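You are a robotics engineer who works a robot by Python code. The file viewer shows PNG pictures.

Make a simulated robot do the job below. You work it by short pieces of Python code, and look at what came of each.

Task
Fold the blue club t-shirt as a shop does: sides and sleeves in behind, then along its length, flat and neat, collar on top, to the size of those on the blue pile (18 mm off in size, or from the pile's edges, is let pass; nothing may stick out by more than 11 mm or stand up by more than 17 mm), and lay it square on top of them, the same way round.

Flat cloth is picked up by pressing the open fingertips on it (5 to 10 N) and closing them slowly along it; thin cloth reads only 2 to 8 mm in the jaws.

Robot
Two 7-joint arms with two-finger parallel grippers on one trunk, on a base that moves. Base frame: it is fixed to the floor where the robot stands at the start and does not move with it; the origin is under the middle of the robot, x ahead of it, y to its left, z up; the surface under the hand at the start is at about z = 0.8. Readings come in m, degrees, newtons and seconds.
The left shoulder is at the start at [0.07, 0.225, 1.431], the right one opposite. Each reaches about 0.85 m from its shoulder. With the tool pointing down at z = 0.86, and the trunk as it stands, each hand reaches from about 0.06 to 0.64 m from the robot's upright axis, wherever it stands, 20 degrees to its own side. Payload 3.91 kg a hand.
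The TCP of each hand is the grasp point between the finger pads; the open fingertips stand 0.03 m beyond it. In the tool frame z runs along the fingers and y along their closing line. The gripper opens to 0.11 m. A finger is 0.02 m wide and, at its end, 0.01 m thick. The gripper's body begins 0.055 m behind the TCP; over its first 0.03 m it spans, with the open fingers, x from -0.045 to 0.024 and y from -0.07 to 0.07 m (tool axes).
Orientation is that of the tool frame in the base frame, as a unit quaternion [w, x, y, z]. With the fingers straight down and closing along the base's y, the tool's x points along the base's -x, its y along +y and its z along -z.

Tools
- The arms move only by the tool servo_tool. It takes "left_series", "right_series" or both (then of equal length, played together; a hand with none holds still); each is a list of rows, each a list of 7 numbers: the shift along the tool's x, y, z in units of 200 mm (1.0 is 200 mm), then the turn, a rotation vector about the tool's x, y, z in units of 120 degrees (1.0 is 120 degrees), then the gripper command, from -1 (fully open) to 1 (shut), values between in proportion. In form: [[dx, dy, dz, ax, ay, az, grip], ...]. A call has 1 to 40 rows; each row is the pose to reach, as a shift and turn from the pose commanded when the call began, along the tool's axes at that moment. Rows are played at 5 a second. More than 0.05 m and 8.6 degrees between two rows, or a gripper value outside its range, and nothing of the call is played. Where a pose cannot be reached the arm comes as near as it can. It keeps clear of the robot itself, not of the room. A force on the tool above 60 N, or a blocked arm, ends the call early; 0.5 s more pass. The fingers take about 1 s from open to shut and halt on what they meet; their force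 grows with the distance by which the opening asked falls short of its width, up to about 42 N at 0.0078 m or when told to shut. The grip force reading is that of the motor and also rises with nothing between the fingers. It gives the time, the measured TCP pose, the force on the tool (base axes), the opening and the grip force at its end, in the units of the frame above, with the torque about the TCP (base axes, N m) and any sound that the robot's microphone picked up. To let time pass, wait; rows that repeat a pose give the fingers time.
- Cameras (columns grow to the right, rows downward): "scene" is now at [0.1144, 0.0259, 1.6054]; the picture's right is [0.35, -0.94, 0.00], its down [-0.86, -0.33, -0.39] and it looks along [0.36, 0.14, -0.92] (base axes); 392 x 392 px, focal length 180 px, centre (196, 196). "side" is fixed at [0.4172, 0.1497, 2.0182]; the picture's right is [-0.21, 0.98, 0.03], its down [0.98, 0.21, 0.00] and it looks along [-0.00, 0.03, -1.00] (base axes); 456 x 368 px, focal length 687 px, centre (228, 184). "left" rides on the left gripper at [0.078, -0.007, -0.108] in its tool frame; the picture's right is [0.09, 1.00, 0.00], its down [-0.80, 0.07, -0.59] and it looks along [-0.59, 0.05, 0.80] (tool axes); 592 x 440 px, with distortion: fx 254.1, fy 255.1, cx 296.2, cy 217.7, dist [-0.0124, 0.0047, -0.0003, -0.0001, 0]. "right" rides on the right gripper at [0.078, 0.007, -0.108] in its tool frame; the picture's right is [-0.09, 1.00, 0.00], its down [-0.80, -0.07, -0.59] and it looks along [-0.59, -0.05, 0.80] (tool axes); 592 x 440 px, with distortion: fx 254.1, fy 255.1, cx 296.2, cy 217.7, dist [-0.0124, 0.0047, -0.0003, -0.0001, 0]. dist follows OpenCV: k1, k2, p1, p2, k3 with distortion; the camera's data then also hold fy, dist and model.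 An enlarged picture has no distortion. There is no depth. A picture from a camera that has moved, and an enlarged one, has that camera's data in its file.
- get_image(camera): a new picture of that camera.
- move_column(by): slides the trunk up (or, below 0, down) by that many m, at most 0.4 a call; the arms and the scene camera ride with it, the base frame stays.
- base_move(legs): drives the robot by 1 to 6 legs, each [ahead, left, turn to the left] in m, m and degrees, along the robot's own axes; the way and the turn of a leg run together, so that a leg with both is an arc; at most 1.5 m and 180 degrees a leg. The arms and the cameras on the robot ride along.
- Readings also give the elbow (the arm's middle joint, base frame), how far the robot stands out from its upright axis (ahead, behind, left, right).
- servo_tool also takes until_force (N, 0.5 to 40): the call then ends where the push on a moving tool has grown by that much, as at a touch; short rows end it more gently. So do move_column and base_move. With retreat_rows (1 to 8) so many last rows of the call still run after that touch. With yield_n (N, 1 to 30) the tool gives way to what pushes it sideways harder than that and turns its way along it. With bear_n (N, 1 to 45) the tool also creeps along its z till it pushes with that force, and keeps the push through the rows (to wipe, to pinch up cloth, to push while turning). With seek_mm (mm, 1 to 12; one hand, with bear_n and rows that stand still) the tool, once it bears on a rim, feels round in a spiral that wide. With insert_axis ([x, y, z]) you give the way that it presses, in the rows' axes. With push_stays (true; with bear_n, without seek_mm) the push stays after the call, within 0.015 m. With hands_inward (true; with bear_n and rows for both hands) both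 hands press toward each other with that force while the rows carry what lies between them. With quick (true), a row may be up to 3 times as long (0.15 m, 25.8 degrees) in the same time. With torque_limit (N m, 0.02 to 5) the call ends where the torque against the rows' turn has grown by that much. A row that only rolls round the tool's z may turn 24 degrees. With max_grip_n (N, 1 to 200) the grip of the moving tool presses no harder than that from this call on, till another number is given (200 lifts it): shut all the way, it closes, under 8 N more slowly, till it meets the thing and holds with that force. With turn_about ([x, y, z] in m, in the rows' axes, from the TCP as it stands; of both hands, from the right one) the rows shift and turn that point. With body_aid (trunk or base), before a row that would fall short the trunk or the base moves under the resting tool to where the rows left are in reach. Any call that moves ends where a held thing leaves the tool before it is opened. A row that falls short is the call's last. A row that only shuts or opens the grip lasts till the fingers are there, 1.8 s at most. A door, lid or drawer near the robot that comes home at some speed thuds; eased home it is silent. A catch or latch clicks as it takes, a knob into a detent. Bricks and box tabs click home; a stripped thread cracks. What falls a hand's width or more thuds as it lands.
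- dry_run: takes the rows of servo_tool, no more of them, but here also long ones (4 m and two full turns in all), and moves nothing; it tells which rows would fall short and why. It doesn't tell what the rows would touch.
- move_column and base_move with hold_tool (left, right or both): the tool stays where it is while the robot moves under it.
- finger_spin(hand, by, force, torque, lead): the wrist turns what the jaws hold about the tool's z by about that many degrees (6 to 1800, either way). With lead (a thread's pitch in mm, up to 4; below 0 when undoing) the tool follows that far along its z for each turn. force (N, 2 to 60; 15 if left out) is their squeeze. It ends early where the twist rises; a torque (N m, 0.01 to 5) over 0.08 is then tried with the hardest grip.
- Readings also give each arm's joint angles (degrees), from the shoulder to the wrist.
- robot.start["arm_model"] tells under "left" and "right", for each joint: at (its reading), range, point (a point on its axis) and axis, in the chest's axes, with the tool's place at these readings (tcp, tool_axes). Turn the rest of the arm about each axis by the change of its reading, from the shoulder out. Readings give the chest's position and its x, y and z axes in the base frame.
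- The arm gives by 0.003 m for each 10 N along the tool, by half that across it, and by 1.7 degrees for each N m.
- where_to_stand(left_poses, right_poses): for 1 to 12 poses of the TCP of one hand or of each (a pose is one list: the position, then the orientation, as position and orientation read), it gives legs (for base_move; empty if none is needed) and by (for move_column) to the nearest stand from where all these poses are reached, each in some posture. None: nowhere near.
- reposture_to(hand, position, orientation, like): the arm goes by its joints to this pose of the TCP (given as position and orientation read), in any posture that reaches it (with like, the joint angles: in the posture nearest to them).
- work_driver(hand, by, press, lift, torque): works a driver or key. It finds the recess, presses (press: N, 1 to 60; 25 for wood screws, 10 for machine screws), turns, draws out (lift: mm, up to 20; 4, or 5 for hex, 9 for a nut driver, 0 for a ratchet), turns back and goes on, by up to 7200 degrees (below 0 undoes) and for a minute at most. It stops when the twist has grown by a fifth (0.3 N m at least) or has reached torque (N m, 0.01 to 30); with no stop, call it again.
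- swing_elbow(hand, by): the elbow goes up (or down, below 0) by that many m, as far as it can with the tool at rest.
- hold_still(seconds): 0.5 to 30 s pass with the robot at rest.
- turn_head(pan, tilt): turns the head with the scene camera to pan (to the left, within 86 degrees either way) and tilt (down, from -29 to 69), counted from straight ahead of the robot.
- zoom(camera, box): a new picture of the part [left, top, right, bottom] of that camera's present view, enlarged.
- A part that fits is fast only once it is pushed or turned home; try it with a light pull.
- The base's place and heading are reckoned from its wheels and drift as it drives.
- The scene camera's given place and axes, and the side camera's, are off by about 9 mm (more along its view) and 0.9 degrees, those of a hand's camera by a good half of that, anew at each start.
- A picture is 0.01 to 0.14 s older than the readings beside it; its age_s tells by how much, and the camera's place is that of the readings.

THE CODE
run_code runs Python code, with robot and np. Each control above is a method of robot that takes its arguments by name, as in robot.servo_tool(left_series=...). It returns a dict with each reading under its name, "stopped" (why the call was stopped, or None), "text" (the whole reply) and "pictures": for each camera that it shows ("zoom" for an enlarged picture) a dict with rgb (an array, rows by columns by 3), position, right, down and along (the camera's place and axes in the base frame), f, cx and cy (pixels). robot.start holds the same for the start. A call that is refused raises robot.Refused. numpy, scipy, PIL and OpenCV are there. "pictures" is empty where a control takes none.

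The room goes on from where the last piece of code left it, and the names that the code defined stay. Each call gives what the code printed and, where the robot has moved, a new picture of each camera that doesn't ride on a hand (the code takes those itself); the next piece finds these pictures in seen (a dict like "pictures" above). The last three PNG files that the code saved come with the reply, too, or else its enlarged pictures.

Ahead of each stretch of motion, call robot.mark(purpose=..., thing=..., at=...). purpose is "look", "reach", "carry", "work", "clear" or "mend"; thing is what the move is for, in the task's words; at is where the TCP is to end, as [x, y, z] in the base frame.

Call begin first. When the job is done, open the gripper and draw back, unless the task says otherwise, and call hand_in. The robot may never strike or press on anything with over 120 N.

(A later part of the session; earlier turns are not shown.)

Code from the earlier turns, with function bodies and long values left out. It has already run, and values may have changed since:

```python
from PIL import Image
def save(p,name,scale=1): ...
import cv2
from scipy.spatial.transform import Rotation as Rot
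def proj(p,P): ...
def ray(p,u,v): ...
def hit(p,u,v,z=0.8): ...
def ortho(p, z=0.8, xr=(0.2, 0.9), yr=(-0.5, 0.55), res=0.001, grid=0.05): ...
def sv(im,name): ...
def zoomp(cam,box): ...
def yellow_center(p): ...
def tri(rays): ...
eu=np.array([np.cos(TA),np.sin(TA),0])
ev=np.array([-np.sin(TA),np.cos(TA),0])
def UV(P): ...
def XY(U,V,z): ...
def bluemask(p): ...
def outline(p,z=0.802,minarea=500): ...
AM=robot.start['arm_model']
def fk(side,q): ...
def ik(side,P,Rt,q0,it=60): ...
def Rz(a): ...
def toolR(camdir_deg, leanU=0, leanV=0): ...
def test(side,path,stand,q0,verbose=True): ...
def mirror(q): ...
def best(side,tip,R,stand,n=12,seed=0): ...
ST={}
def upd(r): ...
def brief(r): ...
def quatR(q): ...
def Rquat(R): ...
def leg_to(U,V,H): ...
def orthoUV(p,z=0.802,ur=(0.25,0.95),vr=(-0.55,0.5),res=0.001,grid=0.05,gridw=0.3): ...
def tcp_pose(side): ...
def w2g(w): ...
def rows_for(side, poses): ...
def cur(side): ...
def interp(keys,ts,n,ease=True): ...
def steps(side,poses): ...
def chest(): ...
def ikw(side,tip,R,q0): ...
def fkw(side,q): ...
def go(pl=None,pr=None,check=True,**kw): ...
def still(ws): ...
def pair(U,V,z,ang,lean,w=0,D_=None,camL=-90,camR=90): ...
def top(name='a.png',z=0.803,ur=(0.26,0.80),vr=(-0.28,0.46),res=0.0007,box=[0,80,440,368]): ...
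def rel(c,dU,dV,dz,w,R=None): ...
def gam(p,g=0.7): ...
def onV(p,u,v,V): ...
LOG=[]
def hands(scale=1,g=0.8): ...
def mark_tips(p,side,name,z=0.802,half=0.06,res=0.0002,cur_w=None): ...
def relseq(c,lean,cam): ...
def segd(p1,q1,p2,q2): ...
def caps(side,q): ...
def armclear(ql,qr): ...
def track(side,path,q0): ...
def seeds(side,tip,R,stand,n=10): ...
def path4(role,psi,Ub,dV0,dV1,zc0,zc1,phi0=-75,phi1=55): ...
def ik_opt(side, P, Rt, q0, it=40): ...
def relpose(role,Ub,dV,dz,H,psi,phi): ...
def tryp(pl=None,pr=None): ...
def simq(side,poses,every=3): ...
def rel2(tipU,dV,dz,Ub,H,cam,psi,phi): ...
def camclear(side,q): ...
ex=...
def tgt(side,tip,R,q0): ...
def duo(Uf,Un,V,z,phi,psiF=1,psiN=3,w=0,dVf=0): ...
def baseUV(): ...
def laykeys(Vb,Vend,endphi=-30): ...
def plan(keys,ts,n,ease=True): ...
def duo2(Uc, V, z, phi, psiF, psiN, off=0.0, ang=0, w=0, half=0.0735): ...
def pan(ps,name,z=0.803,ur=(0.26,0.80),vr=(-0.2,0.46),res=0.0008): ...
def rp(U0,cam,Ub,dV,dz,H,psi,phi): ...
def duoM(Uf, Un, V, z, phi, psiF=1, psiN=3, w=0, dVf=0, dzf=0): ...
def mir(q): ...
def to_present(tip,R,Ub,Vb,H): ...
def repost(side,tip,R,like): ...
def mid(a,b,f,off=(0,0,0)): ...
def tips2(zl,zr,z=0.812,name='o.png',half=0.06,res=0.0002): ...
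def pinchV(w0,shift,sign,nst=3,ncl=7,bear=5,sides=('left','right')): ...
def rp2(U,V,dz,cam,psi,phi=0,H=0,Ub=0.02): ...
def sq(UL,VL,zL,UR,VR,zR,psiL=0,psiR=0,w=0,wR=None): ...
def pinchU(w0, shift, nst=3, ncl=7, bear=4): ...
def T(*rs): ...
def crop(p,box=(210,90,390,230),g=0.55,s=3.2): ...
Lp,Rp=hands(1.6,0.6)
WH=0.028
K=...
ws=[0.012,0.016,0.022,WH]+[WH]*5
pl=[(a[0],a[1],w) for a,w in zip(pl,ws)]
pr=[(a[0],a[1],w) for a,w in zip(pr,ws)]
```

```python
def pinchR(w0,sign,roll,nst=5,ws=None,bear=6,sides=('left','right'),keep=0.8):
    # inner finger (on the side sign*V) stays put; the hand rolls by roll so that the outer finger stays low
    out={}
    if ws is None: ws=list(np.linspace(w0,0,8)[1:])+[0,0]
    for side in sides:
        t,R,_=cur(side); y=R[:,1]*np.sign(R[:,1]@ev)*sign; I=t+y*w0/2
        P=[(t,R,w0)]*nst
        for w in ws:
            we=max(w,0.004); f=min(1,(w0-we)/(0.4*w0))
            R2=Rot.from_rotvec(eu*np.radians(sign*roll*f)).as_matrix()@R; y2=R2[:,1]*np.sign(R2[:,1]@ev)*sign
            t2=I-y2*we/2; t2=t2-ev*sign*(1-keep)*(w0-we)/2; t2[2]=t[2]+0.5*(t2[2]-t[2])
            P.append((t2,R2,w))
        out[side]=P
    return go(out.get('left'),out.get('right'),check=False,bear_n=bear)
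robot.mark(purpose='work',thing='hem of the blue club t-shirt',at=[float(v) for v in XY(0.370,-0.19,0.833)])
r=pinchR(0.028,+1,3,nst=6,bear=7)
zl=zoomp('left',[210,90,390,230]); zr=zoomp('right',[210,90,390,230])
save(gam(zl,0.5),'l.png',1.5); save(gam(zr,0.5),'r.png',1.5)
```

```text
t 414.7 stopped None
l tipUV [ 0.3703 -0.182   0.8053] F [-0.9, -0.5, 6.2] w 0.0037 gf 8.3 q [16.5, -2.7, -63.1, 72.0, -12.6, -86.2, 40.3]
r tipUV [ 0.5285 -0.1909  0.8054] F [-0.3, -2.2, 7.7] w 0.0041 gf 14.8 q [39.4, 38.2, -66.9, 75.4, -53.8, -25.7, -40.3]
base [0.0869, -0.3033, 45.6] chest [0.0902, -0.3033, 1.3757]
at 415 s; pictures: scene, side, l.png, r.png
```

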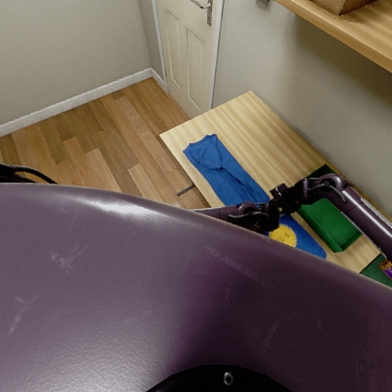

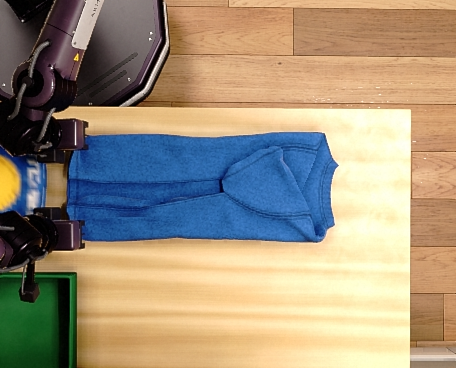

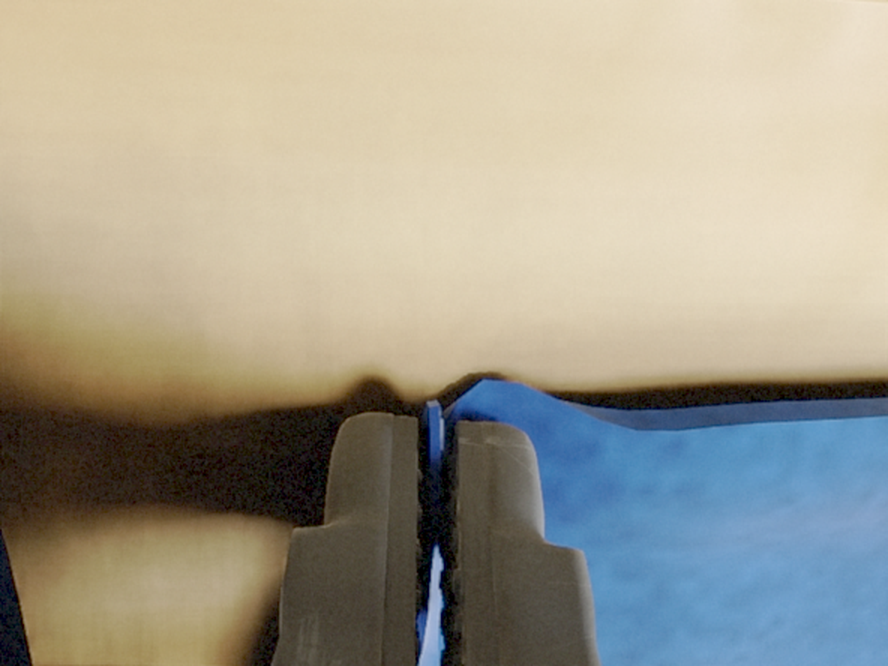

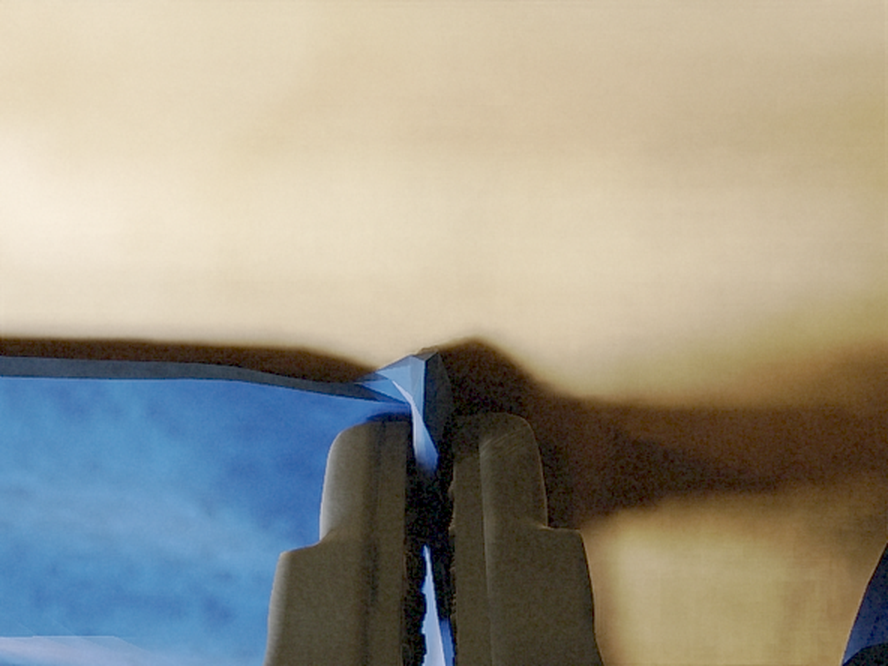

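```python
Ub,Vb=baseUV()
Uf,Un=0.5285,0.3703
Kup=[duoM(Uf,Un,-0.176,0.825,13,1,2,dVf=-0.009),duoM(Uf,Un,-0.155,0.885,14,2,3,dVf=-0.009),duoM(Uf,Un,-0.125,0.935,16,3,4,dVf=-0.009)]
Kdn=[duoM(Uf,Un,Vb+0.25,0.885,12,2,3,dVf=-0.005),duoM(Uf,Un,Vb+0.305,0.832,6,1,2,dVf=0.0)]
pl,pr=plan(Kup+Kdn,[0,0.7,1.7,2.7,3.7,4.7],24)
ok=tryp(pl,pr); ql=simq('left',pl,4); qr=simq('right',pr,4); print([round(armclear(a,b),3) for a,b in zip(ql,qr)][::2],[round(camclear('left',a),3) for a in ql][::2])
print(AM['left']['range'],AM['right']['range'])
```

```text
L steps [0.021 1.325]
R steps [0.021 1.325]
every row is in reach
l 4 [ 16.  -2. -61.  75. -14. -89.  39.] 0.0001
l 8 [ 14.   0. -57.  86. -16. -96.  37.] 0.0
l 12 [  14.    1.  -52.   95.  -17. -104.   34.] 0.0
l 16 [  12.    3.  -46.   95.  -18. -101.   29.] 0.0
l 20 [ 10.   4. -35.  88. -21. -91.  22.] 0.0
l 24 [ 10.   3. -28.  81. -23. -85.  16.] 0.0001
r 4 [ 41.  38. -66.  76. -57. -26. -38.] 0.0001
r 8 [ 44.  39. -64.  83. -63. -28. -32.] 0.0
r 12 [ 48.  38. -61.  87. -71. -29. -25.] 0.0
r 16 [ 51.  29. -63.  77. -71. -31. -26.] 0.0
r 20 [ 55.  12. -68.  50. -65. -30. -34.] 0.0
r 24 [ 61. -12. -67.   7. -57. -25. -53.] 0.0001
[np.float64(0.061), np.float64(0.061), np.float64(0.061), np.float64(0.061), np.float64(0.061), np.float64(0.061), np.float64(0.061), np.float64(0.061), np.float64(0.061), np.float64(0.061), np.float64(0.06), np.float64(0.06)] [np.float64(0.034), np.float64(0.033), np.float64(0.03), np.float64(0.024), np.float64(0.019), np.float64(0.013), np.float64(0.009), np.float64(0.009), np.float64(0.013), np.float64(0.017), np.float64(0.02), np.float64(0.023)]
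[[-66.0, 170.0], [-23.0, 147.0], [-147.0, 147.0], [2.0, 144.0], [-84.0, 84.0], [-115.0, 115.0], [-172.0, 172.0]] [[-66.0, 170.0], [-23.0, 147.0], [-147.0, 147.0], [2.0, 144.0], [-84.0, 84.0], [-115.0, 115.0], [-172.0, 172.0]]
at 415 s; pictures: scene, side
```

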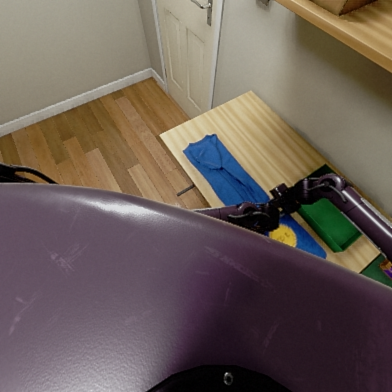

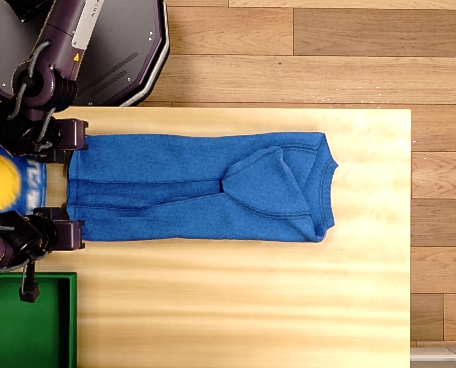

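```python
Kup=[duoM(Uf,Un,-0.176,0.826,12,1,2,dVf=-0.009),duoM(Uf,Un,-0.160,0.872,10,2,3,dVf=-0.009),duoM(Uf,Un,-0.133,0.912,8,2,3,dVf=-0.009)]
pl,pr=plan(Kup,[0,0.7,1.7,2.7],11)
robot.mark(purpose='work',thing='hem of the blue club t-shirt: fold along its length',at=[float(v) for v in XY(Un,0.23,0.86)])
if tryp(pl,pr):
    r=go(pl,pr)
    Lp,Rp=hands(1.5,0.7)
    p=top('a.png',z=0.806,ur=(0.28,0.66),vr=(-0.30,0.36),res=0.0006,box=[0,80,400,330])
```

```text
L steps [0.014 0.603]
R steps [0.014 0.603]
every row is in reach
t 417.2 stopped None
l tipUV [ 0.3704 -0.1322  0.9094] F [-0.7, -2.9, -0.9] w 0.0034 gf 7.7 q [8.1, -1.0, -43.9, 94.8, -18.6, -100.2, 28.2]
r tipUV [ 0.529  -0.1413  0.9095] F [-0.1, -0.3, -0.5] w 0.0041 gf 14.6 q [52.1, 32.2, -65.3, 79.9, -76.4, -30.7, -21.5]
base [0.0869, -0.3033, 45.6] chest [0.0914, -0.3014, 1.3751]
at 418 s; pictures: scene, side, l.png, r.png, a.png
```

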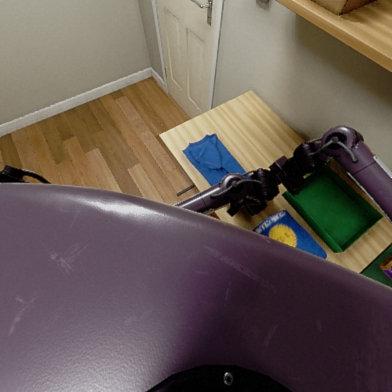

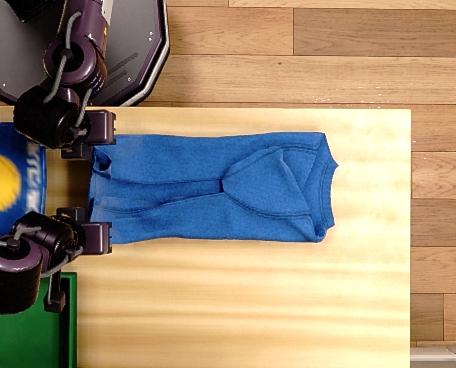

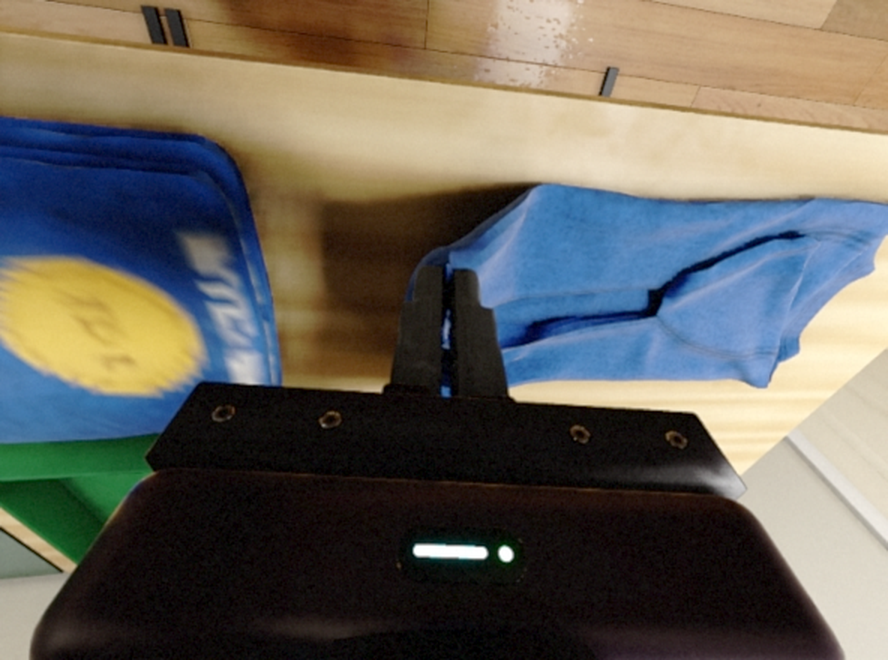

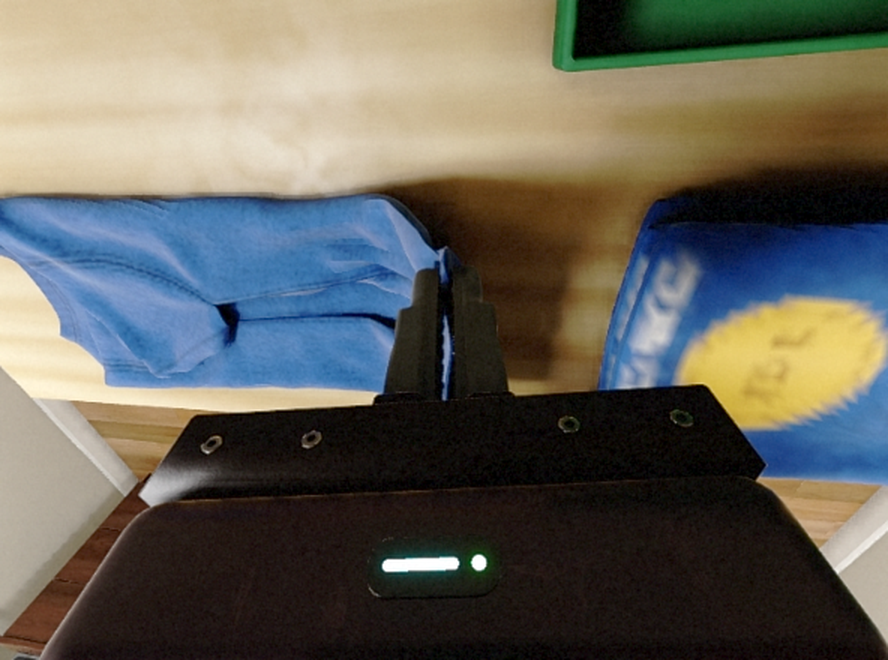

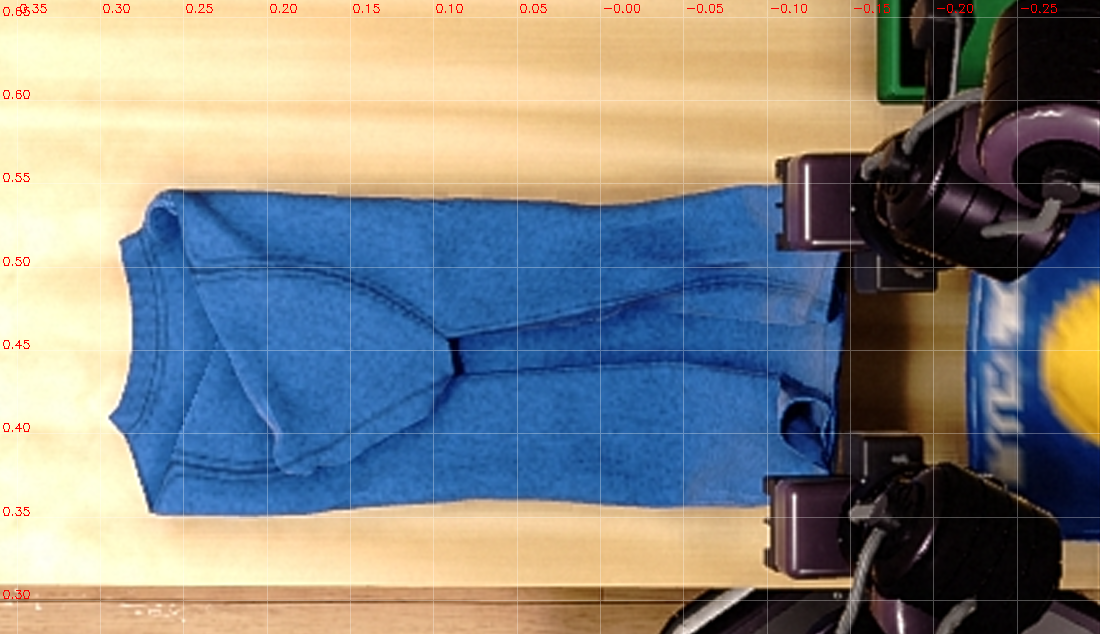

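```python
r=upd(robot.base_move(legs=[leg_to(0.0216,Vb+0.285,ST['robot x, y, heading'][2])])); brief(r); Ub,Vb=baseUV(); print(Ub,Vb)
Lp,Rp=hands(1.5,0.6)
p=top('a.png',z=0.806,ur=(0.28,0.66),vr=(-0.15,0.36),res=0.0005,box=[60,80,400,330])
```

```text
t 420.2 stopped None
l tipUV [0.3721 0.1564 0.9088] F [-1.1, -1.1, 0.3] w 0.0034 gf 7.6 q [8.2, -0.9, -43.9, 94.7, -18.6, -100.2, 28.2]
r tipUV [0.5304 0.1467 0.9094] F [0.0, -0.4, 0.1] w 0.0041 gf 14.7 q [52.1, 32.1, -65.3, 79.9, -76.4, -30.7, -21.6]
base [0.0297, -0.0192, 45.4] chest [0.0319, -0.0179, 1.3752]
0.025037292034528653 -0.024977269818331385
at 420 s; pictures: scene, side, l.png, r.png, a.png
```

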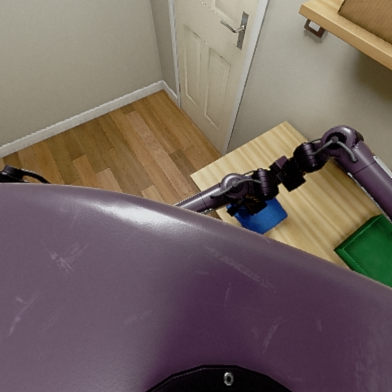

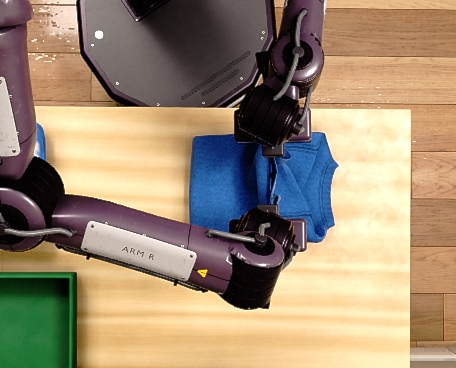

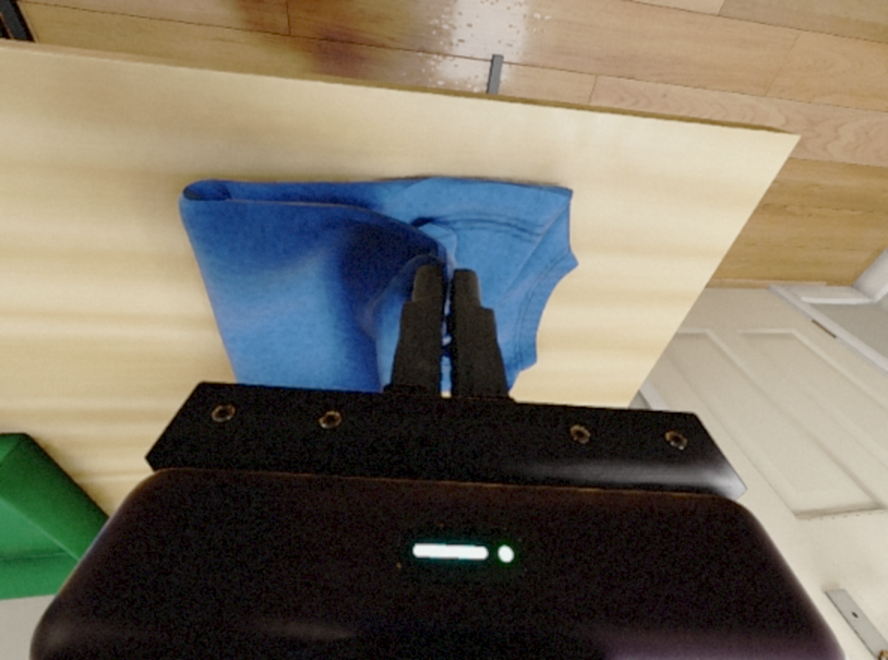

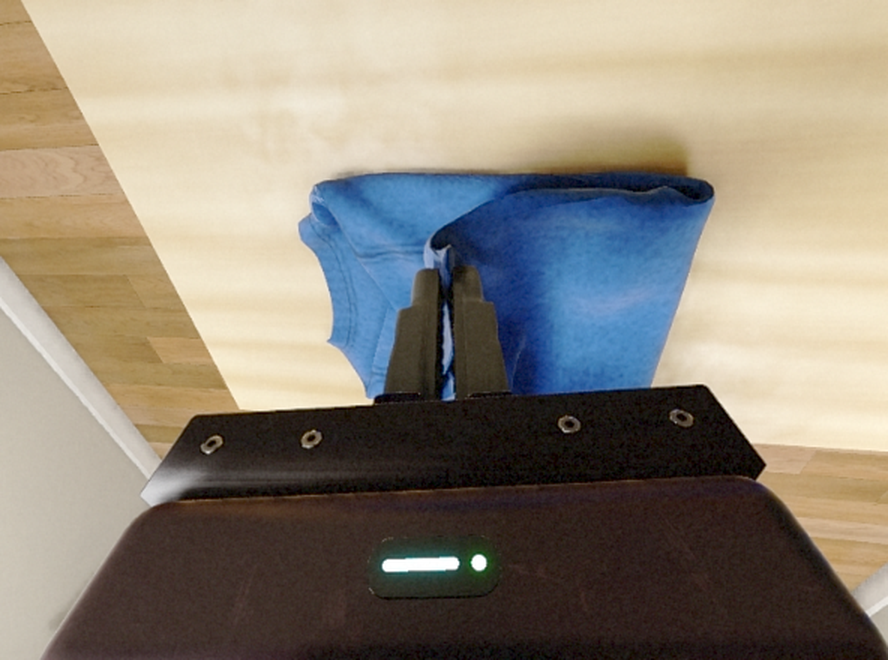

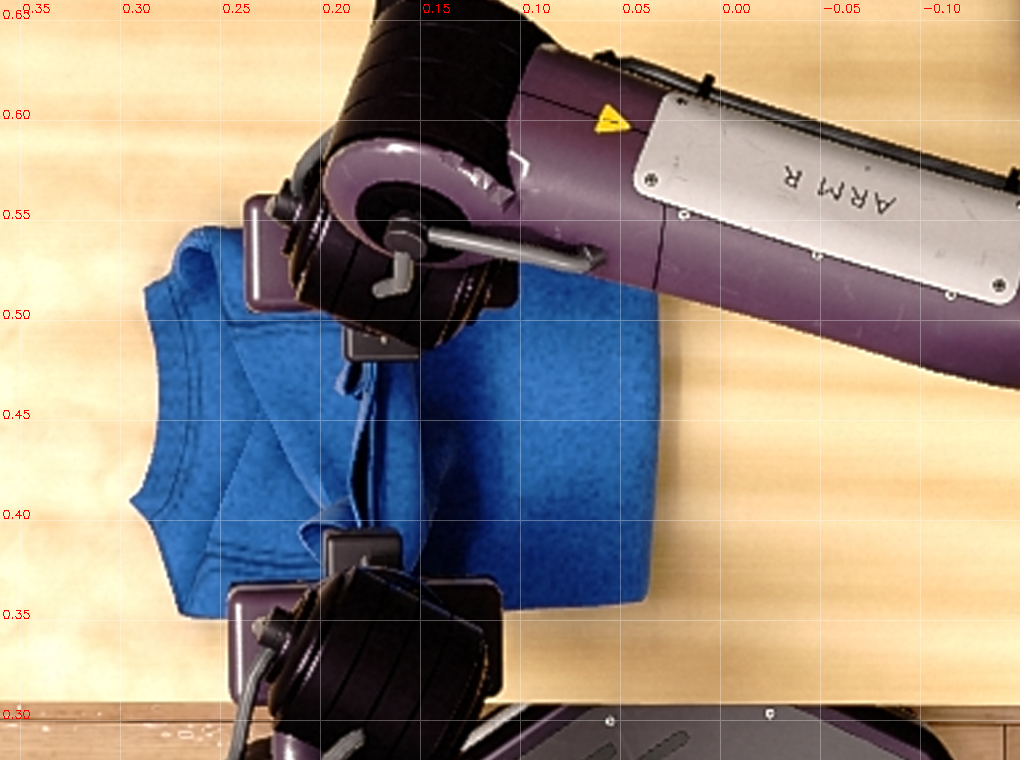

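```python
zl=zoomp('left',[200,100,400,270]); zr=zoomp('right',[180,100,380,270]); zs=zoomp('side',[235,130,335,230])
save(gam(zl,0.6),'l.png',1.6); save(gam(zr,0.6),'r.png',1.6); save(gam(zs,0.7),'s.png',2)
s=1.5
for nm,p,uv,z in [('near sh',Lp,(572,190),0.804),('near tip',Lp,(578,263),0.803),('near fold',Lp,(181,195),0.81),('far roll',Rp,(313,190),0.812),('far tip',Rp,(299,225),0.803),('near tip R',Rp,(328,343),0.803),('far fold',Rp,(715,192),0.81)]:
    print(nm,np.round(UV(hit(p,uv[0]/s,uv[1]/s,z)),4))
print('near tip tri',end=' ');T(ray(Lp,578/s,263/s),ray(Rp,328/s,343/s))
print('far tip tri',end=' ');T(ray(Lp,535/s,365/s),ray(Rp,299/s,225/s))
```

```text
near sh [0.3703 0.254  0.804 ]
near tip [0.4256 0.2767 0.803 ]
near fold [0.3793 0.0166 0.81  ]
far roll [0.5444 0.244  0.812 ]
far tip [0.5189 0.2666 0.803 ]
near tip R [0.4139 0.274  0.803 ]
far fold [0.53   0.0041 0.81  ]
near tip tri [0.4202 0.2699 0.8118] [0.0012 0.0012]
far tip tri [0.5225 0.2611 0.8143] [0.0011 0.0011]
at 420 s; pictures: l.png, r.png, s.png
```

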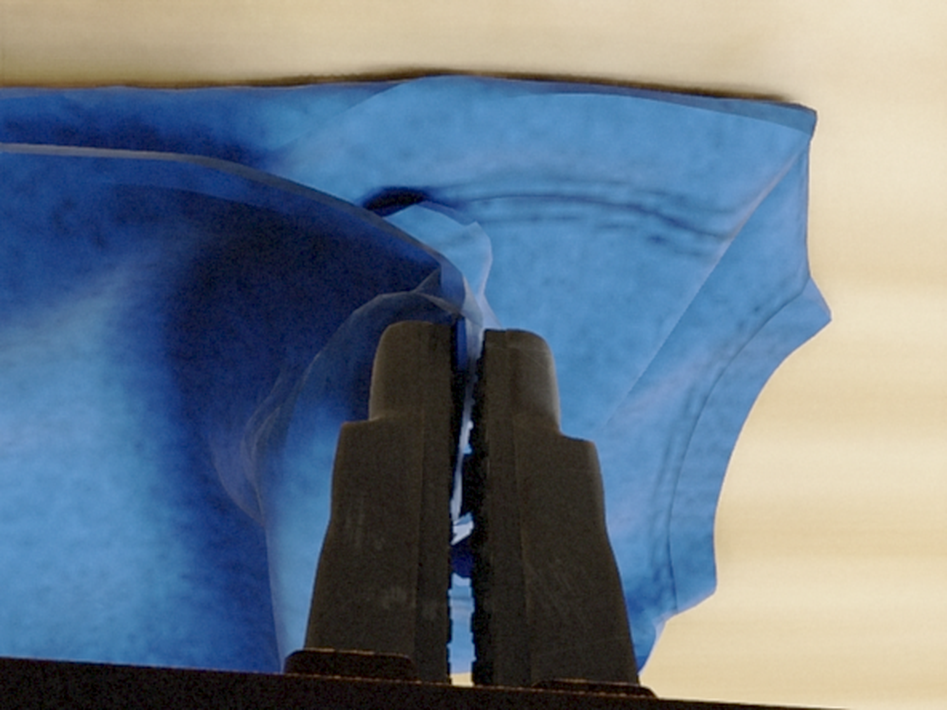

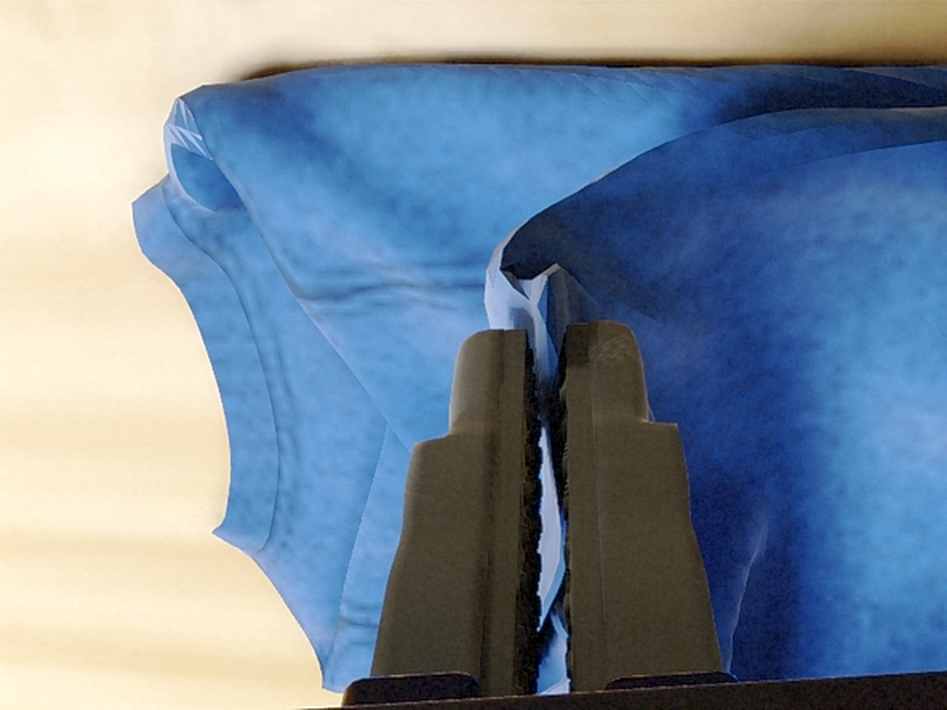

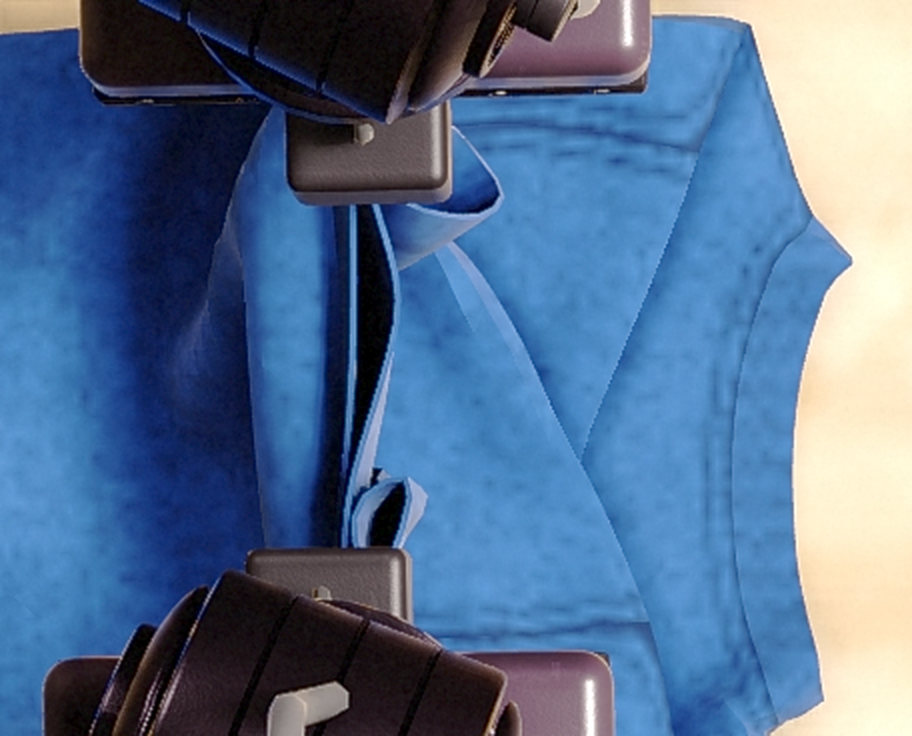

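```python
qN=ST['left_joint angles']; qF=ST['right_joint angles']; Hh=ST['robot x, y, heading'][2]-12.05
def marg(side,q):
    lo,hi=np.array(AM[side]['range']).T; m=np.minimum(q-lo,hi-q); return m.min(),int(m.argmin())+1
for dz in (0.54,0.568,0.60,0.63):
  for phi in (-14,-19):
    row=[]
    for dV in (0.15,0.18,0.21,0.24):
        a_=ik_opt('left',*rp(0.375,180,0.025,-dV,dz,Hh,2,phi),qN,it=20); b_=ik_opt('right',*rp(0.54,0,0.025,-dV+0.008,dz,Hh,1,phi),qF,it=25)
        okk=max(a_[1],b_[1])<0.002 and max(a_[2],b_[2])<1
        row.append('N%2.0f(%d) F%2.0f(%d) cam%4.0f'%(*marg('left',a_[0]),*marg('right',b_[0]),1000*camclear('left',a_[0])) if okk else '         --          ')
        if dV==0.18: ex=(np.round(a_[0]).astype(int),np.round(b_[0]).astype(int))
    print(dz,phi,' | '.join(row),*ex)
```

```text
0.54 -14 N11(5) F14(5) cam  57 | N 9(5) F13(5) cam  52 | N 7(5) F21(2) cam  47 | N13(5) F16(2) cam  33 [ 13  -6 -20  71 -75 -77  63] [  71    0 -118   37  -71    5  -14]
0.54 -19 N 9(5) F10(5) cam  52 | N 6(5) F22(2) cam  46 | N 5(5) F18(2) cam  41 | N 3(5) F13(2) cam  36 [ 12 -10 -12  69 -78 -78  57] [ 38  -1 -22  39 -53 -91 -77]
0.568 -14 N17(5) F15(5) cam  71 | N15(5) F24(2) cam  67 | N14(5) F20(2) cam  64 | N13(5) F14(2) cam  61 [ 17   0 -31  67 -69 -65  64] [ 35   1 -25  42 -47 -83 -82]
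0.568 -19 N15(5) F25(2) cam  67 | N13(5) F21(2) cam  63 | N12(5) F17(2) cam  59 |          --           [ 16  -3 -23  64 -71 -66  59] [ 36  -2 -26  38 -35 -87 -92]
0.6 -14 N24(5) F27(2) cam  82 | N22(5) F23(2) cam  80 | N21(5) F17(2) cam  78 |          --           [ 22   3 -42  61 -62 -54  65] [ 36   0 -28  35 -35 -77 -91]
0.6 -19 N22(5) F24(2) cam  79 | N20(5) F19(2) cam  77 | N19(5) F 5(4) cam  75 |          --           [ 20   1 -34  58 -64 -54  59] [  38   -4  -29   30  -20  -81 -104]
0.63 -14 N25(2) F26(2) cam  88 | N27(2) F20(2) cam  86 |          --           |          --           [ 26   4 -51  54 -56 -46  65] [  37   -3  -28   26  -19  -72 -106]
0.63 -19 N24(2) F22(2) cam  86 | N26(2) F 5(4) cam  84 |          --           |          --           [ 25   3 -44  50 -58 -45  59] [  45  -11  -26    7    0  -68 -122]
at 420 s; pictures: none, as the robot has not moved
```

```python
r=upd(robot.base_move(legs=[leg_to(0.023,Vb+0.066,ST['robot x, y, heading'][2])],hold_tool='both')); brief(r); Ub,Vb=baseUV(); print(Ub,Vb)
Lp,Rp=hands(1.5,0.6)
Uf,Un=0.537,0.376
K=[duoM(0.534,0.374,0.193,0.872,-2,2,3,dVf=-0.009),duoM(Uf,Un,0.224,0.835,-11,1,2,dVf=-0.009,dzf=0.003),duoM(Uf,Un,0.232,0.824,-14,1,2,dVf=-0.009,dzf=0.004)]
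pl,pr=plan(K,[0,1,2,2.35],14)
ok=tryp(pl,pr); ql=simq('left',pl,7); qr=simq('right',pr,7); print([round(armclear(a,b),3) for a,b in zip(ql,qr)][::2],[round(camclear('left',a),3) for a in ql][::2])
```

```text
t 422.2 stopped None
l tipUV [0.3726 0.1564 0.9094] F [-0.2, -1.0, 1.4] w 0.0034 gf 8.0 q [10.4, -4.7, -53.3, 90.6, -15.7, -100.8, 34.8]
r tipUV [0.5303 0.1474 0.9094] F [0.2, -1.0, -1.1] w 0.0041 gf 15.1 q [47.4, 43.8, -63.3, 90.7, -75.1, -28.6, -22.6]
base [0.0123, 0.0436, 45.6] chest [0.0164, 0.0458, 1.3752]
0.02113114222785082 0.040071496455040705
L steps [0.011 1.827]
R steps [0.011 1.842]
left hand would fall short: row 9, 10, 11, 12, 13, 14 (row 9: the arm would meet the robot's body; short by 0.004 m and 1.0 degrees; another posture of the arm reaches the last pose; with body_aid the robot looks for a place from which the rows are in reach)
l 7 [  3.  -7. -34.  88. -21. -91.  21.] 0.0
l 14 [  2. -13. -14.  78. -27. -86.   9.] 0.0001
r 7 [ 55.  23. -71.  63. -80. -33. -24.] 0.0
r 14 [ 61.  -4. -77.  17. -75. -31. -39.] 0.0001
[np.float64(0.06), np.float64(0.061), np.float64(0.062), np.float64(0.063), np.float64(0.063), np.float64(0.064), np.float64(0.064)] [np.float64(0.015), np.float64(0.016), np.float64(0.018), np.float64(0.019), np.float64(0.019), np.float64(0.02), np.float64(0.021)]
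at 422 s; pictures: scene, side, l.png, r.png
```

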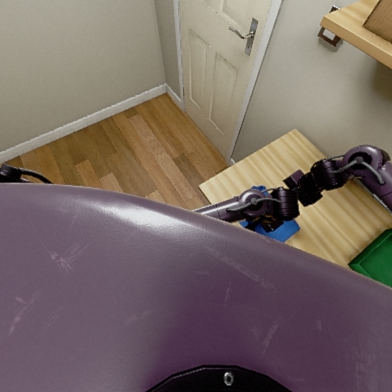

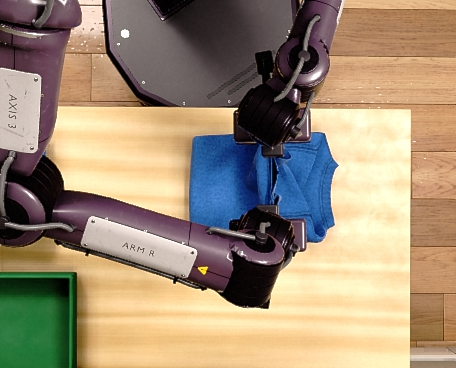

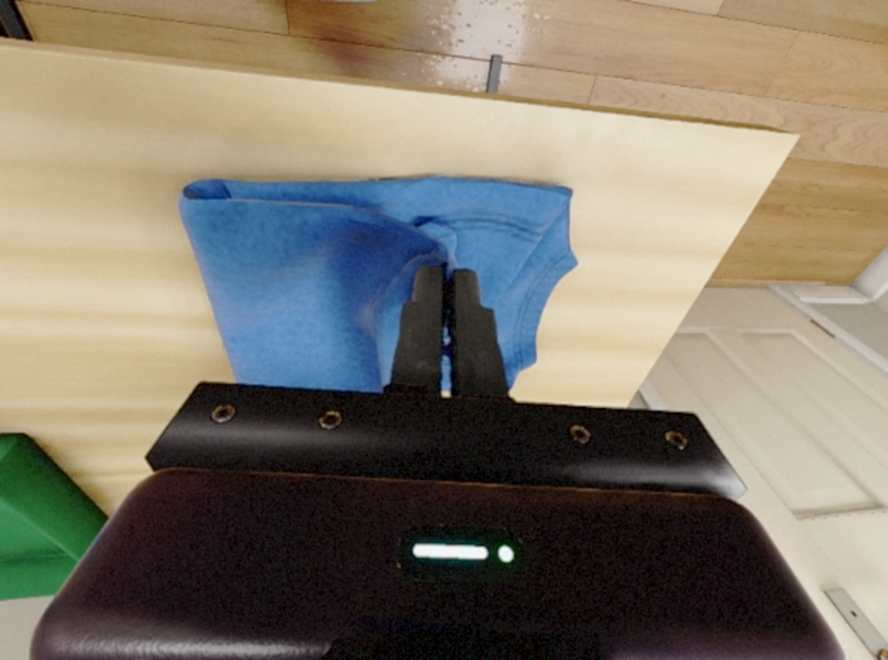

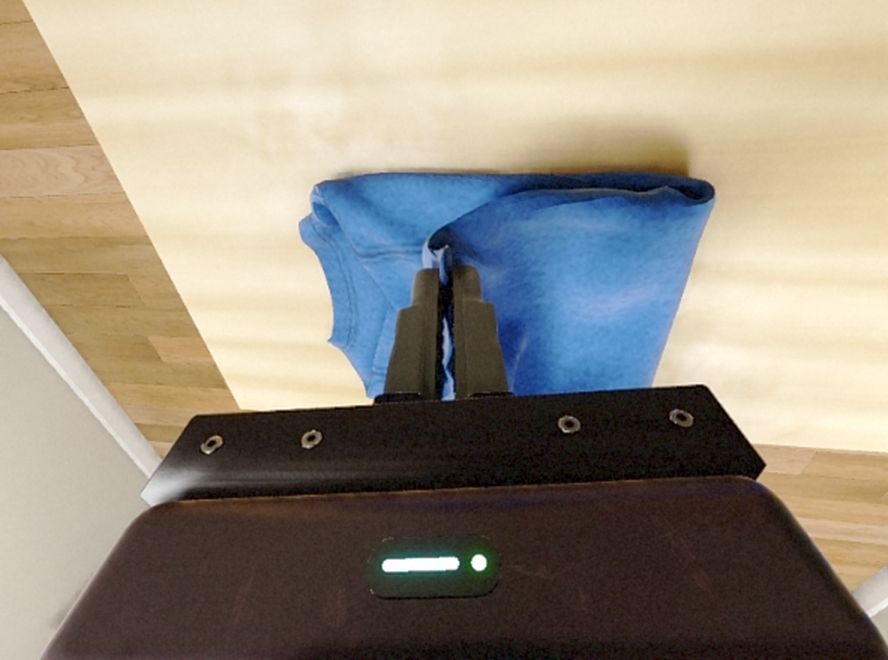

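```python
def dry(pl,pr):
    t=robot.dry_run(left_series=rows_for('left',pl),right_series=rows_for('right',pr))['text']; return t[:330]
for dzc,psiN,phi in [(0,2,-6),(0,-2,-14),(0.03,2,-14),(0.03,0,-14),(0.05,2,-14),(0.05,0,-14)]:
    K=[duoM(0.534,0.374,0.193,0.872-dzc,(8+phi)/2,2,3,dVf=-0.009),duoM(Uf,Un,0.232,0.824-dzc,phi,1,psiN,dVf=-0.009,dzf=0.004),
       duoM(0.54,Un,0.246,0.806-dzc,phi,1,psiN,dVf=-0.006),duoM(0.54,Un,0.234,0.808-dzc,phi-4,1,psiN,dVf=-0.008)]
    pl,pr=plan(K,[0,1,2,2.5,3],18,ease=False)
    print(dzc,psiN,phi,dry(pl,pr))
```

```text
0 2 -6 every row is in reach
0 -2 -14 left hand would fall short: row 8, 9, 10, 11, 12, 13, 14, 15, 16, 17, 18 (row 8: the arm would meet the robot's body; short by 0.009 m and 2.0 degrees; another posture of the arm reaches the last pose; with body_aid the robot looks for a place from which the rows are in reach)
0.03 2 -14 every row is in reach
0.03 0 -14 left hand would fall short: row 12 (row 12: the arm would meet the robot's body; short by 0.009 m and 2.0 degrees; another posture of the arm reaches the last pose; with body_aid the robot looks for a place from which the rows are in reach)
0.05 2 -14 right hand would fall short: row 17 (row 17: the arm is stretched; short by 0.003 m and 1.0 degrees; the last pose is in reach with the trunk moved by -0.1 m; with body_aid the robot looks for a place from which the rows are in reach)
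0.05 0 -14 right hand would fall short: row 17 (row 17: the arm is stretched; short by 0.003 m and 1.0 degrees; the last pose is in reach with the trunk moved by -0.1 m; with body_aid the robot looks for a place from which the rows are in reach)
at 422 s; pictures: scene, side
```

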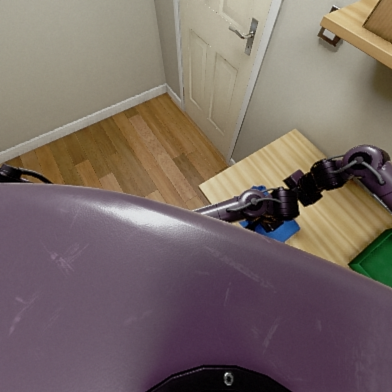

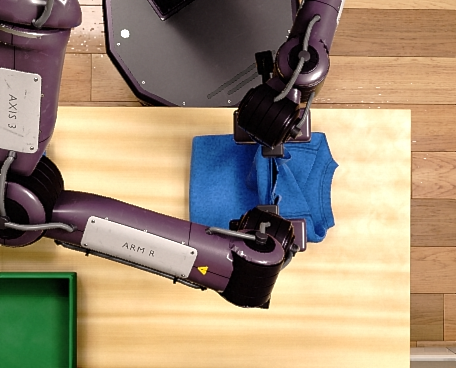

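```python
for dzc,psiN,phi in [(0,2,-10),(0,5,-14),(0,8,-14),(0.02,2,-14),(0.02,5,-14),(0.03,4,-14),(0.03,4,-16)]:
    K=[duoM(0.534,0.374,0.193,0.872-dzc,(8+phi)/2,2,max(3,psiN),dVf=-0.009),duoM(Uf,Un,0.232,0.824-dzc,phi,1,psiN,dVf=-0.009,dzf=0.004),
       duoM(0.54,Un,0.246,0.806-dzc,phi,1,psiN,dVf=-0.006),duoM(0.54,Un,0.234,0.808-dzc,phi-4,1,psiN,dVf=-0.008)]
    pl,pr=plan(K,[0,1,2,2.5,3],18,ease=False)
    print(dzc,psiN,phi,dry(pl,pr)[:200])
print(np.round(UV(np.array(ST['left_elbow'])),3),np.round(UV(np.array(ST['right_elbow'])),3))
# null space of the left arm at the pinch pose
c,Rc=chest()
t,R,_=duoM(0.54,Un,0.246,0.806,-14,1,2)[0]
q,e1,e2=ikw('left',t,R,[2,-13,-14,78,-27,-86,9])
for k in range(9):
    p,R_,pts,axs=fk('left',q); J=np.vstack([np.cross(axs,p-pts).T,0.2*axs.T]); n=np.linalg.svd(J)[2][-1]; n=n*np.sign(n[1] if k==0 else n@n0); n0=n
    pw,Rw,ptsw=fkw('left',q); print(np.round(q),np.round(UV(ptsw[3]),3),round(e1,4))
    q,e1,e2=ikw('left',t,R,q+15*n)
```

```text
0 2 -10 left hand would fall short: row 18 (row 18: the arm would meet the robot's body; short by 0.003 m and 1.0 degrees; another posture of the arm reaches the last pose; with body_aid the robot looks for a
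0 5 -14 left hand would fall short: row 10 (row 10: the arm would meet the robot's body; short by 0.01 m and 2.0 degrees; another posture of the arm reaches the last pose; with body_aid the robot looks for a 
0 8 -14 every row is in reach
0.02 2 -14 every row is in reach
0.02 5 -14 every row is in reach
0.03 4 -14 every row is in reach
0.03 4 -16 every row is in reach
[0.032 0.268 1.085] [ 0.456 -0.175  1.227]
[  4. -12. -13.  74. -27. -83.   8.] [0.028 0.229 1.086] 0.0
[  6. -11. -13.  73. -38. -82.  18.] [0.032 0.24  1.086] 0.0
[  8.  -9. -13.  71. -47. -80.  28.] [0.037 0.254 1.086] 0.0
[ 11.  -7. -16.  68. -56. -77.  39.] [0.044 0.271 1.088] 0.0
[ 15.  -4. -20.  66. -63. -73.  49.] [0.05  0.291 1.092] 0.0
[ 18.  -1. -26.  64. -68. -67.  58.] [0.057 0.314 1.097] 0.0001
[ 23.   3. -34.  63. -71. -59.  66.] [0.064 0.337 1.105] 0.0001
[ 27.   6. -43.  63. -71. -52.  73.] [0.072 0.36  1.116] 0.0001
[ 32.   9. -52.  63. -71. -44.  80.] [0.081 0.381 1.129] 0.0
at 422 s; pictures: scene, side
```

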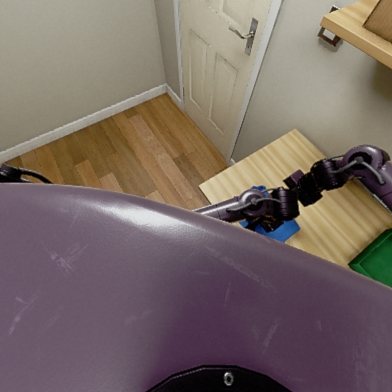

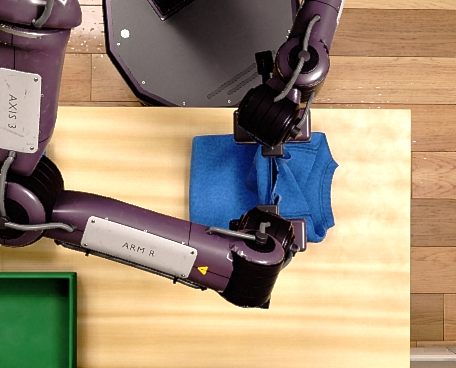

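```python
r=upd(robot.move_column(by=0.025,hold_tool='both')); brief(r)
K=[duoM(0.534,0.374,0.193,0.872,-2,2,3,dVf=-0.009),duoM(Uf,Un,0.224,0.835,-11,1,2,dVf=-0.009,dzf=0.003),duoM(Uf,Un,0.232,0.824,-14,1,2,dVf=-0.009,dzf=0.004)]
pl,pr=plan(K,[0,1,2,2.35],14)
if tryp(pl,pr):
    r=go(pl,pr)
    Lp,Rp=hands(1.5,0.6)
    p=top('a.png',z=0.808,ur=(0.28,0.62),vr=(-0.03,0.34),res=0.0004,box=[130,90,380,290])
```

```text
t 423.4 stopped None
l tipUV [0.3726 0.1562 0.9093] F [0.2, -3.3, 0.6] w 0.0034 gf 7.2 q [10.8, -3.9, -54.0, 87.1, -17.0, -96.8, 36.8]
r tipUV [0.5305 0.1469 0.9085] F [0.5, -0.4, -0.7] w 0.0041 gf 15.2 q [45.8, 42.7, -64.8, 87.4, -70.8, -29.2, -26.1]
base [0.0123, 0.0434, 45.6] chest [0.017, 0.0447, 1.4002]
L steps [0.011 1.827]
R steps [0.011 1.844]
every row is in reach
t 427.5 stopped None
l tipUV [0.3761 0.2321 0.8243] F [2.3, -1.4, -1.1] w 0.0034 gf 7.9 q [7.5, -8.7, -17.0, 70.6, -45.3, -78.8, 29.5]
r tipUV [0.5378 0.2251 0.828 ] F [0.9, 0.3, 2.0] w 0.0041 gf 14.9 q [58.9, -8.1, -71.0, 6.5, -67.8, -35.6, -49.6]
base [0.0123, 0.0434, 45.6] chest [0.0161, 0.0464, 1.3997]
at 428 s; pictures: scene, side, l.png, r.png, a.png
```

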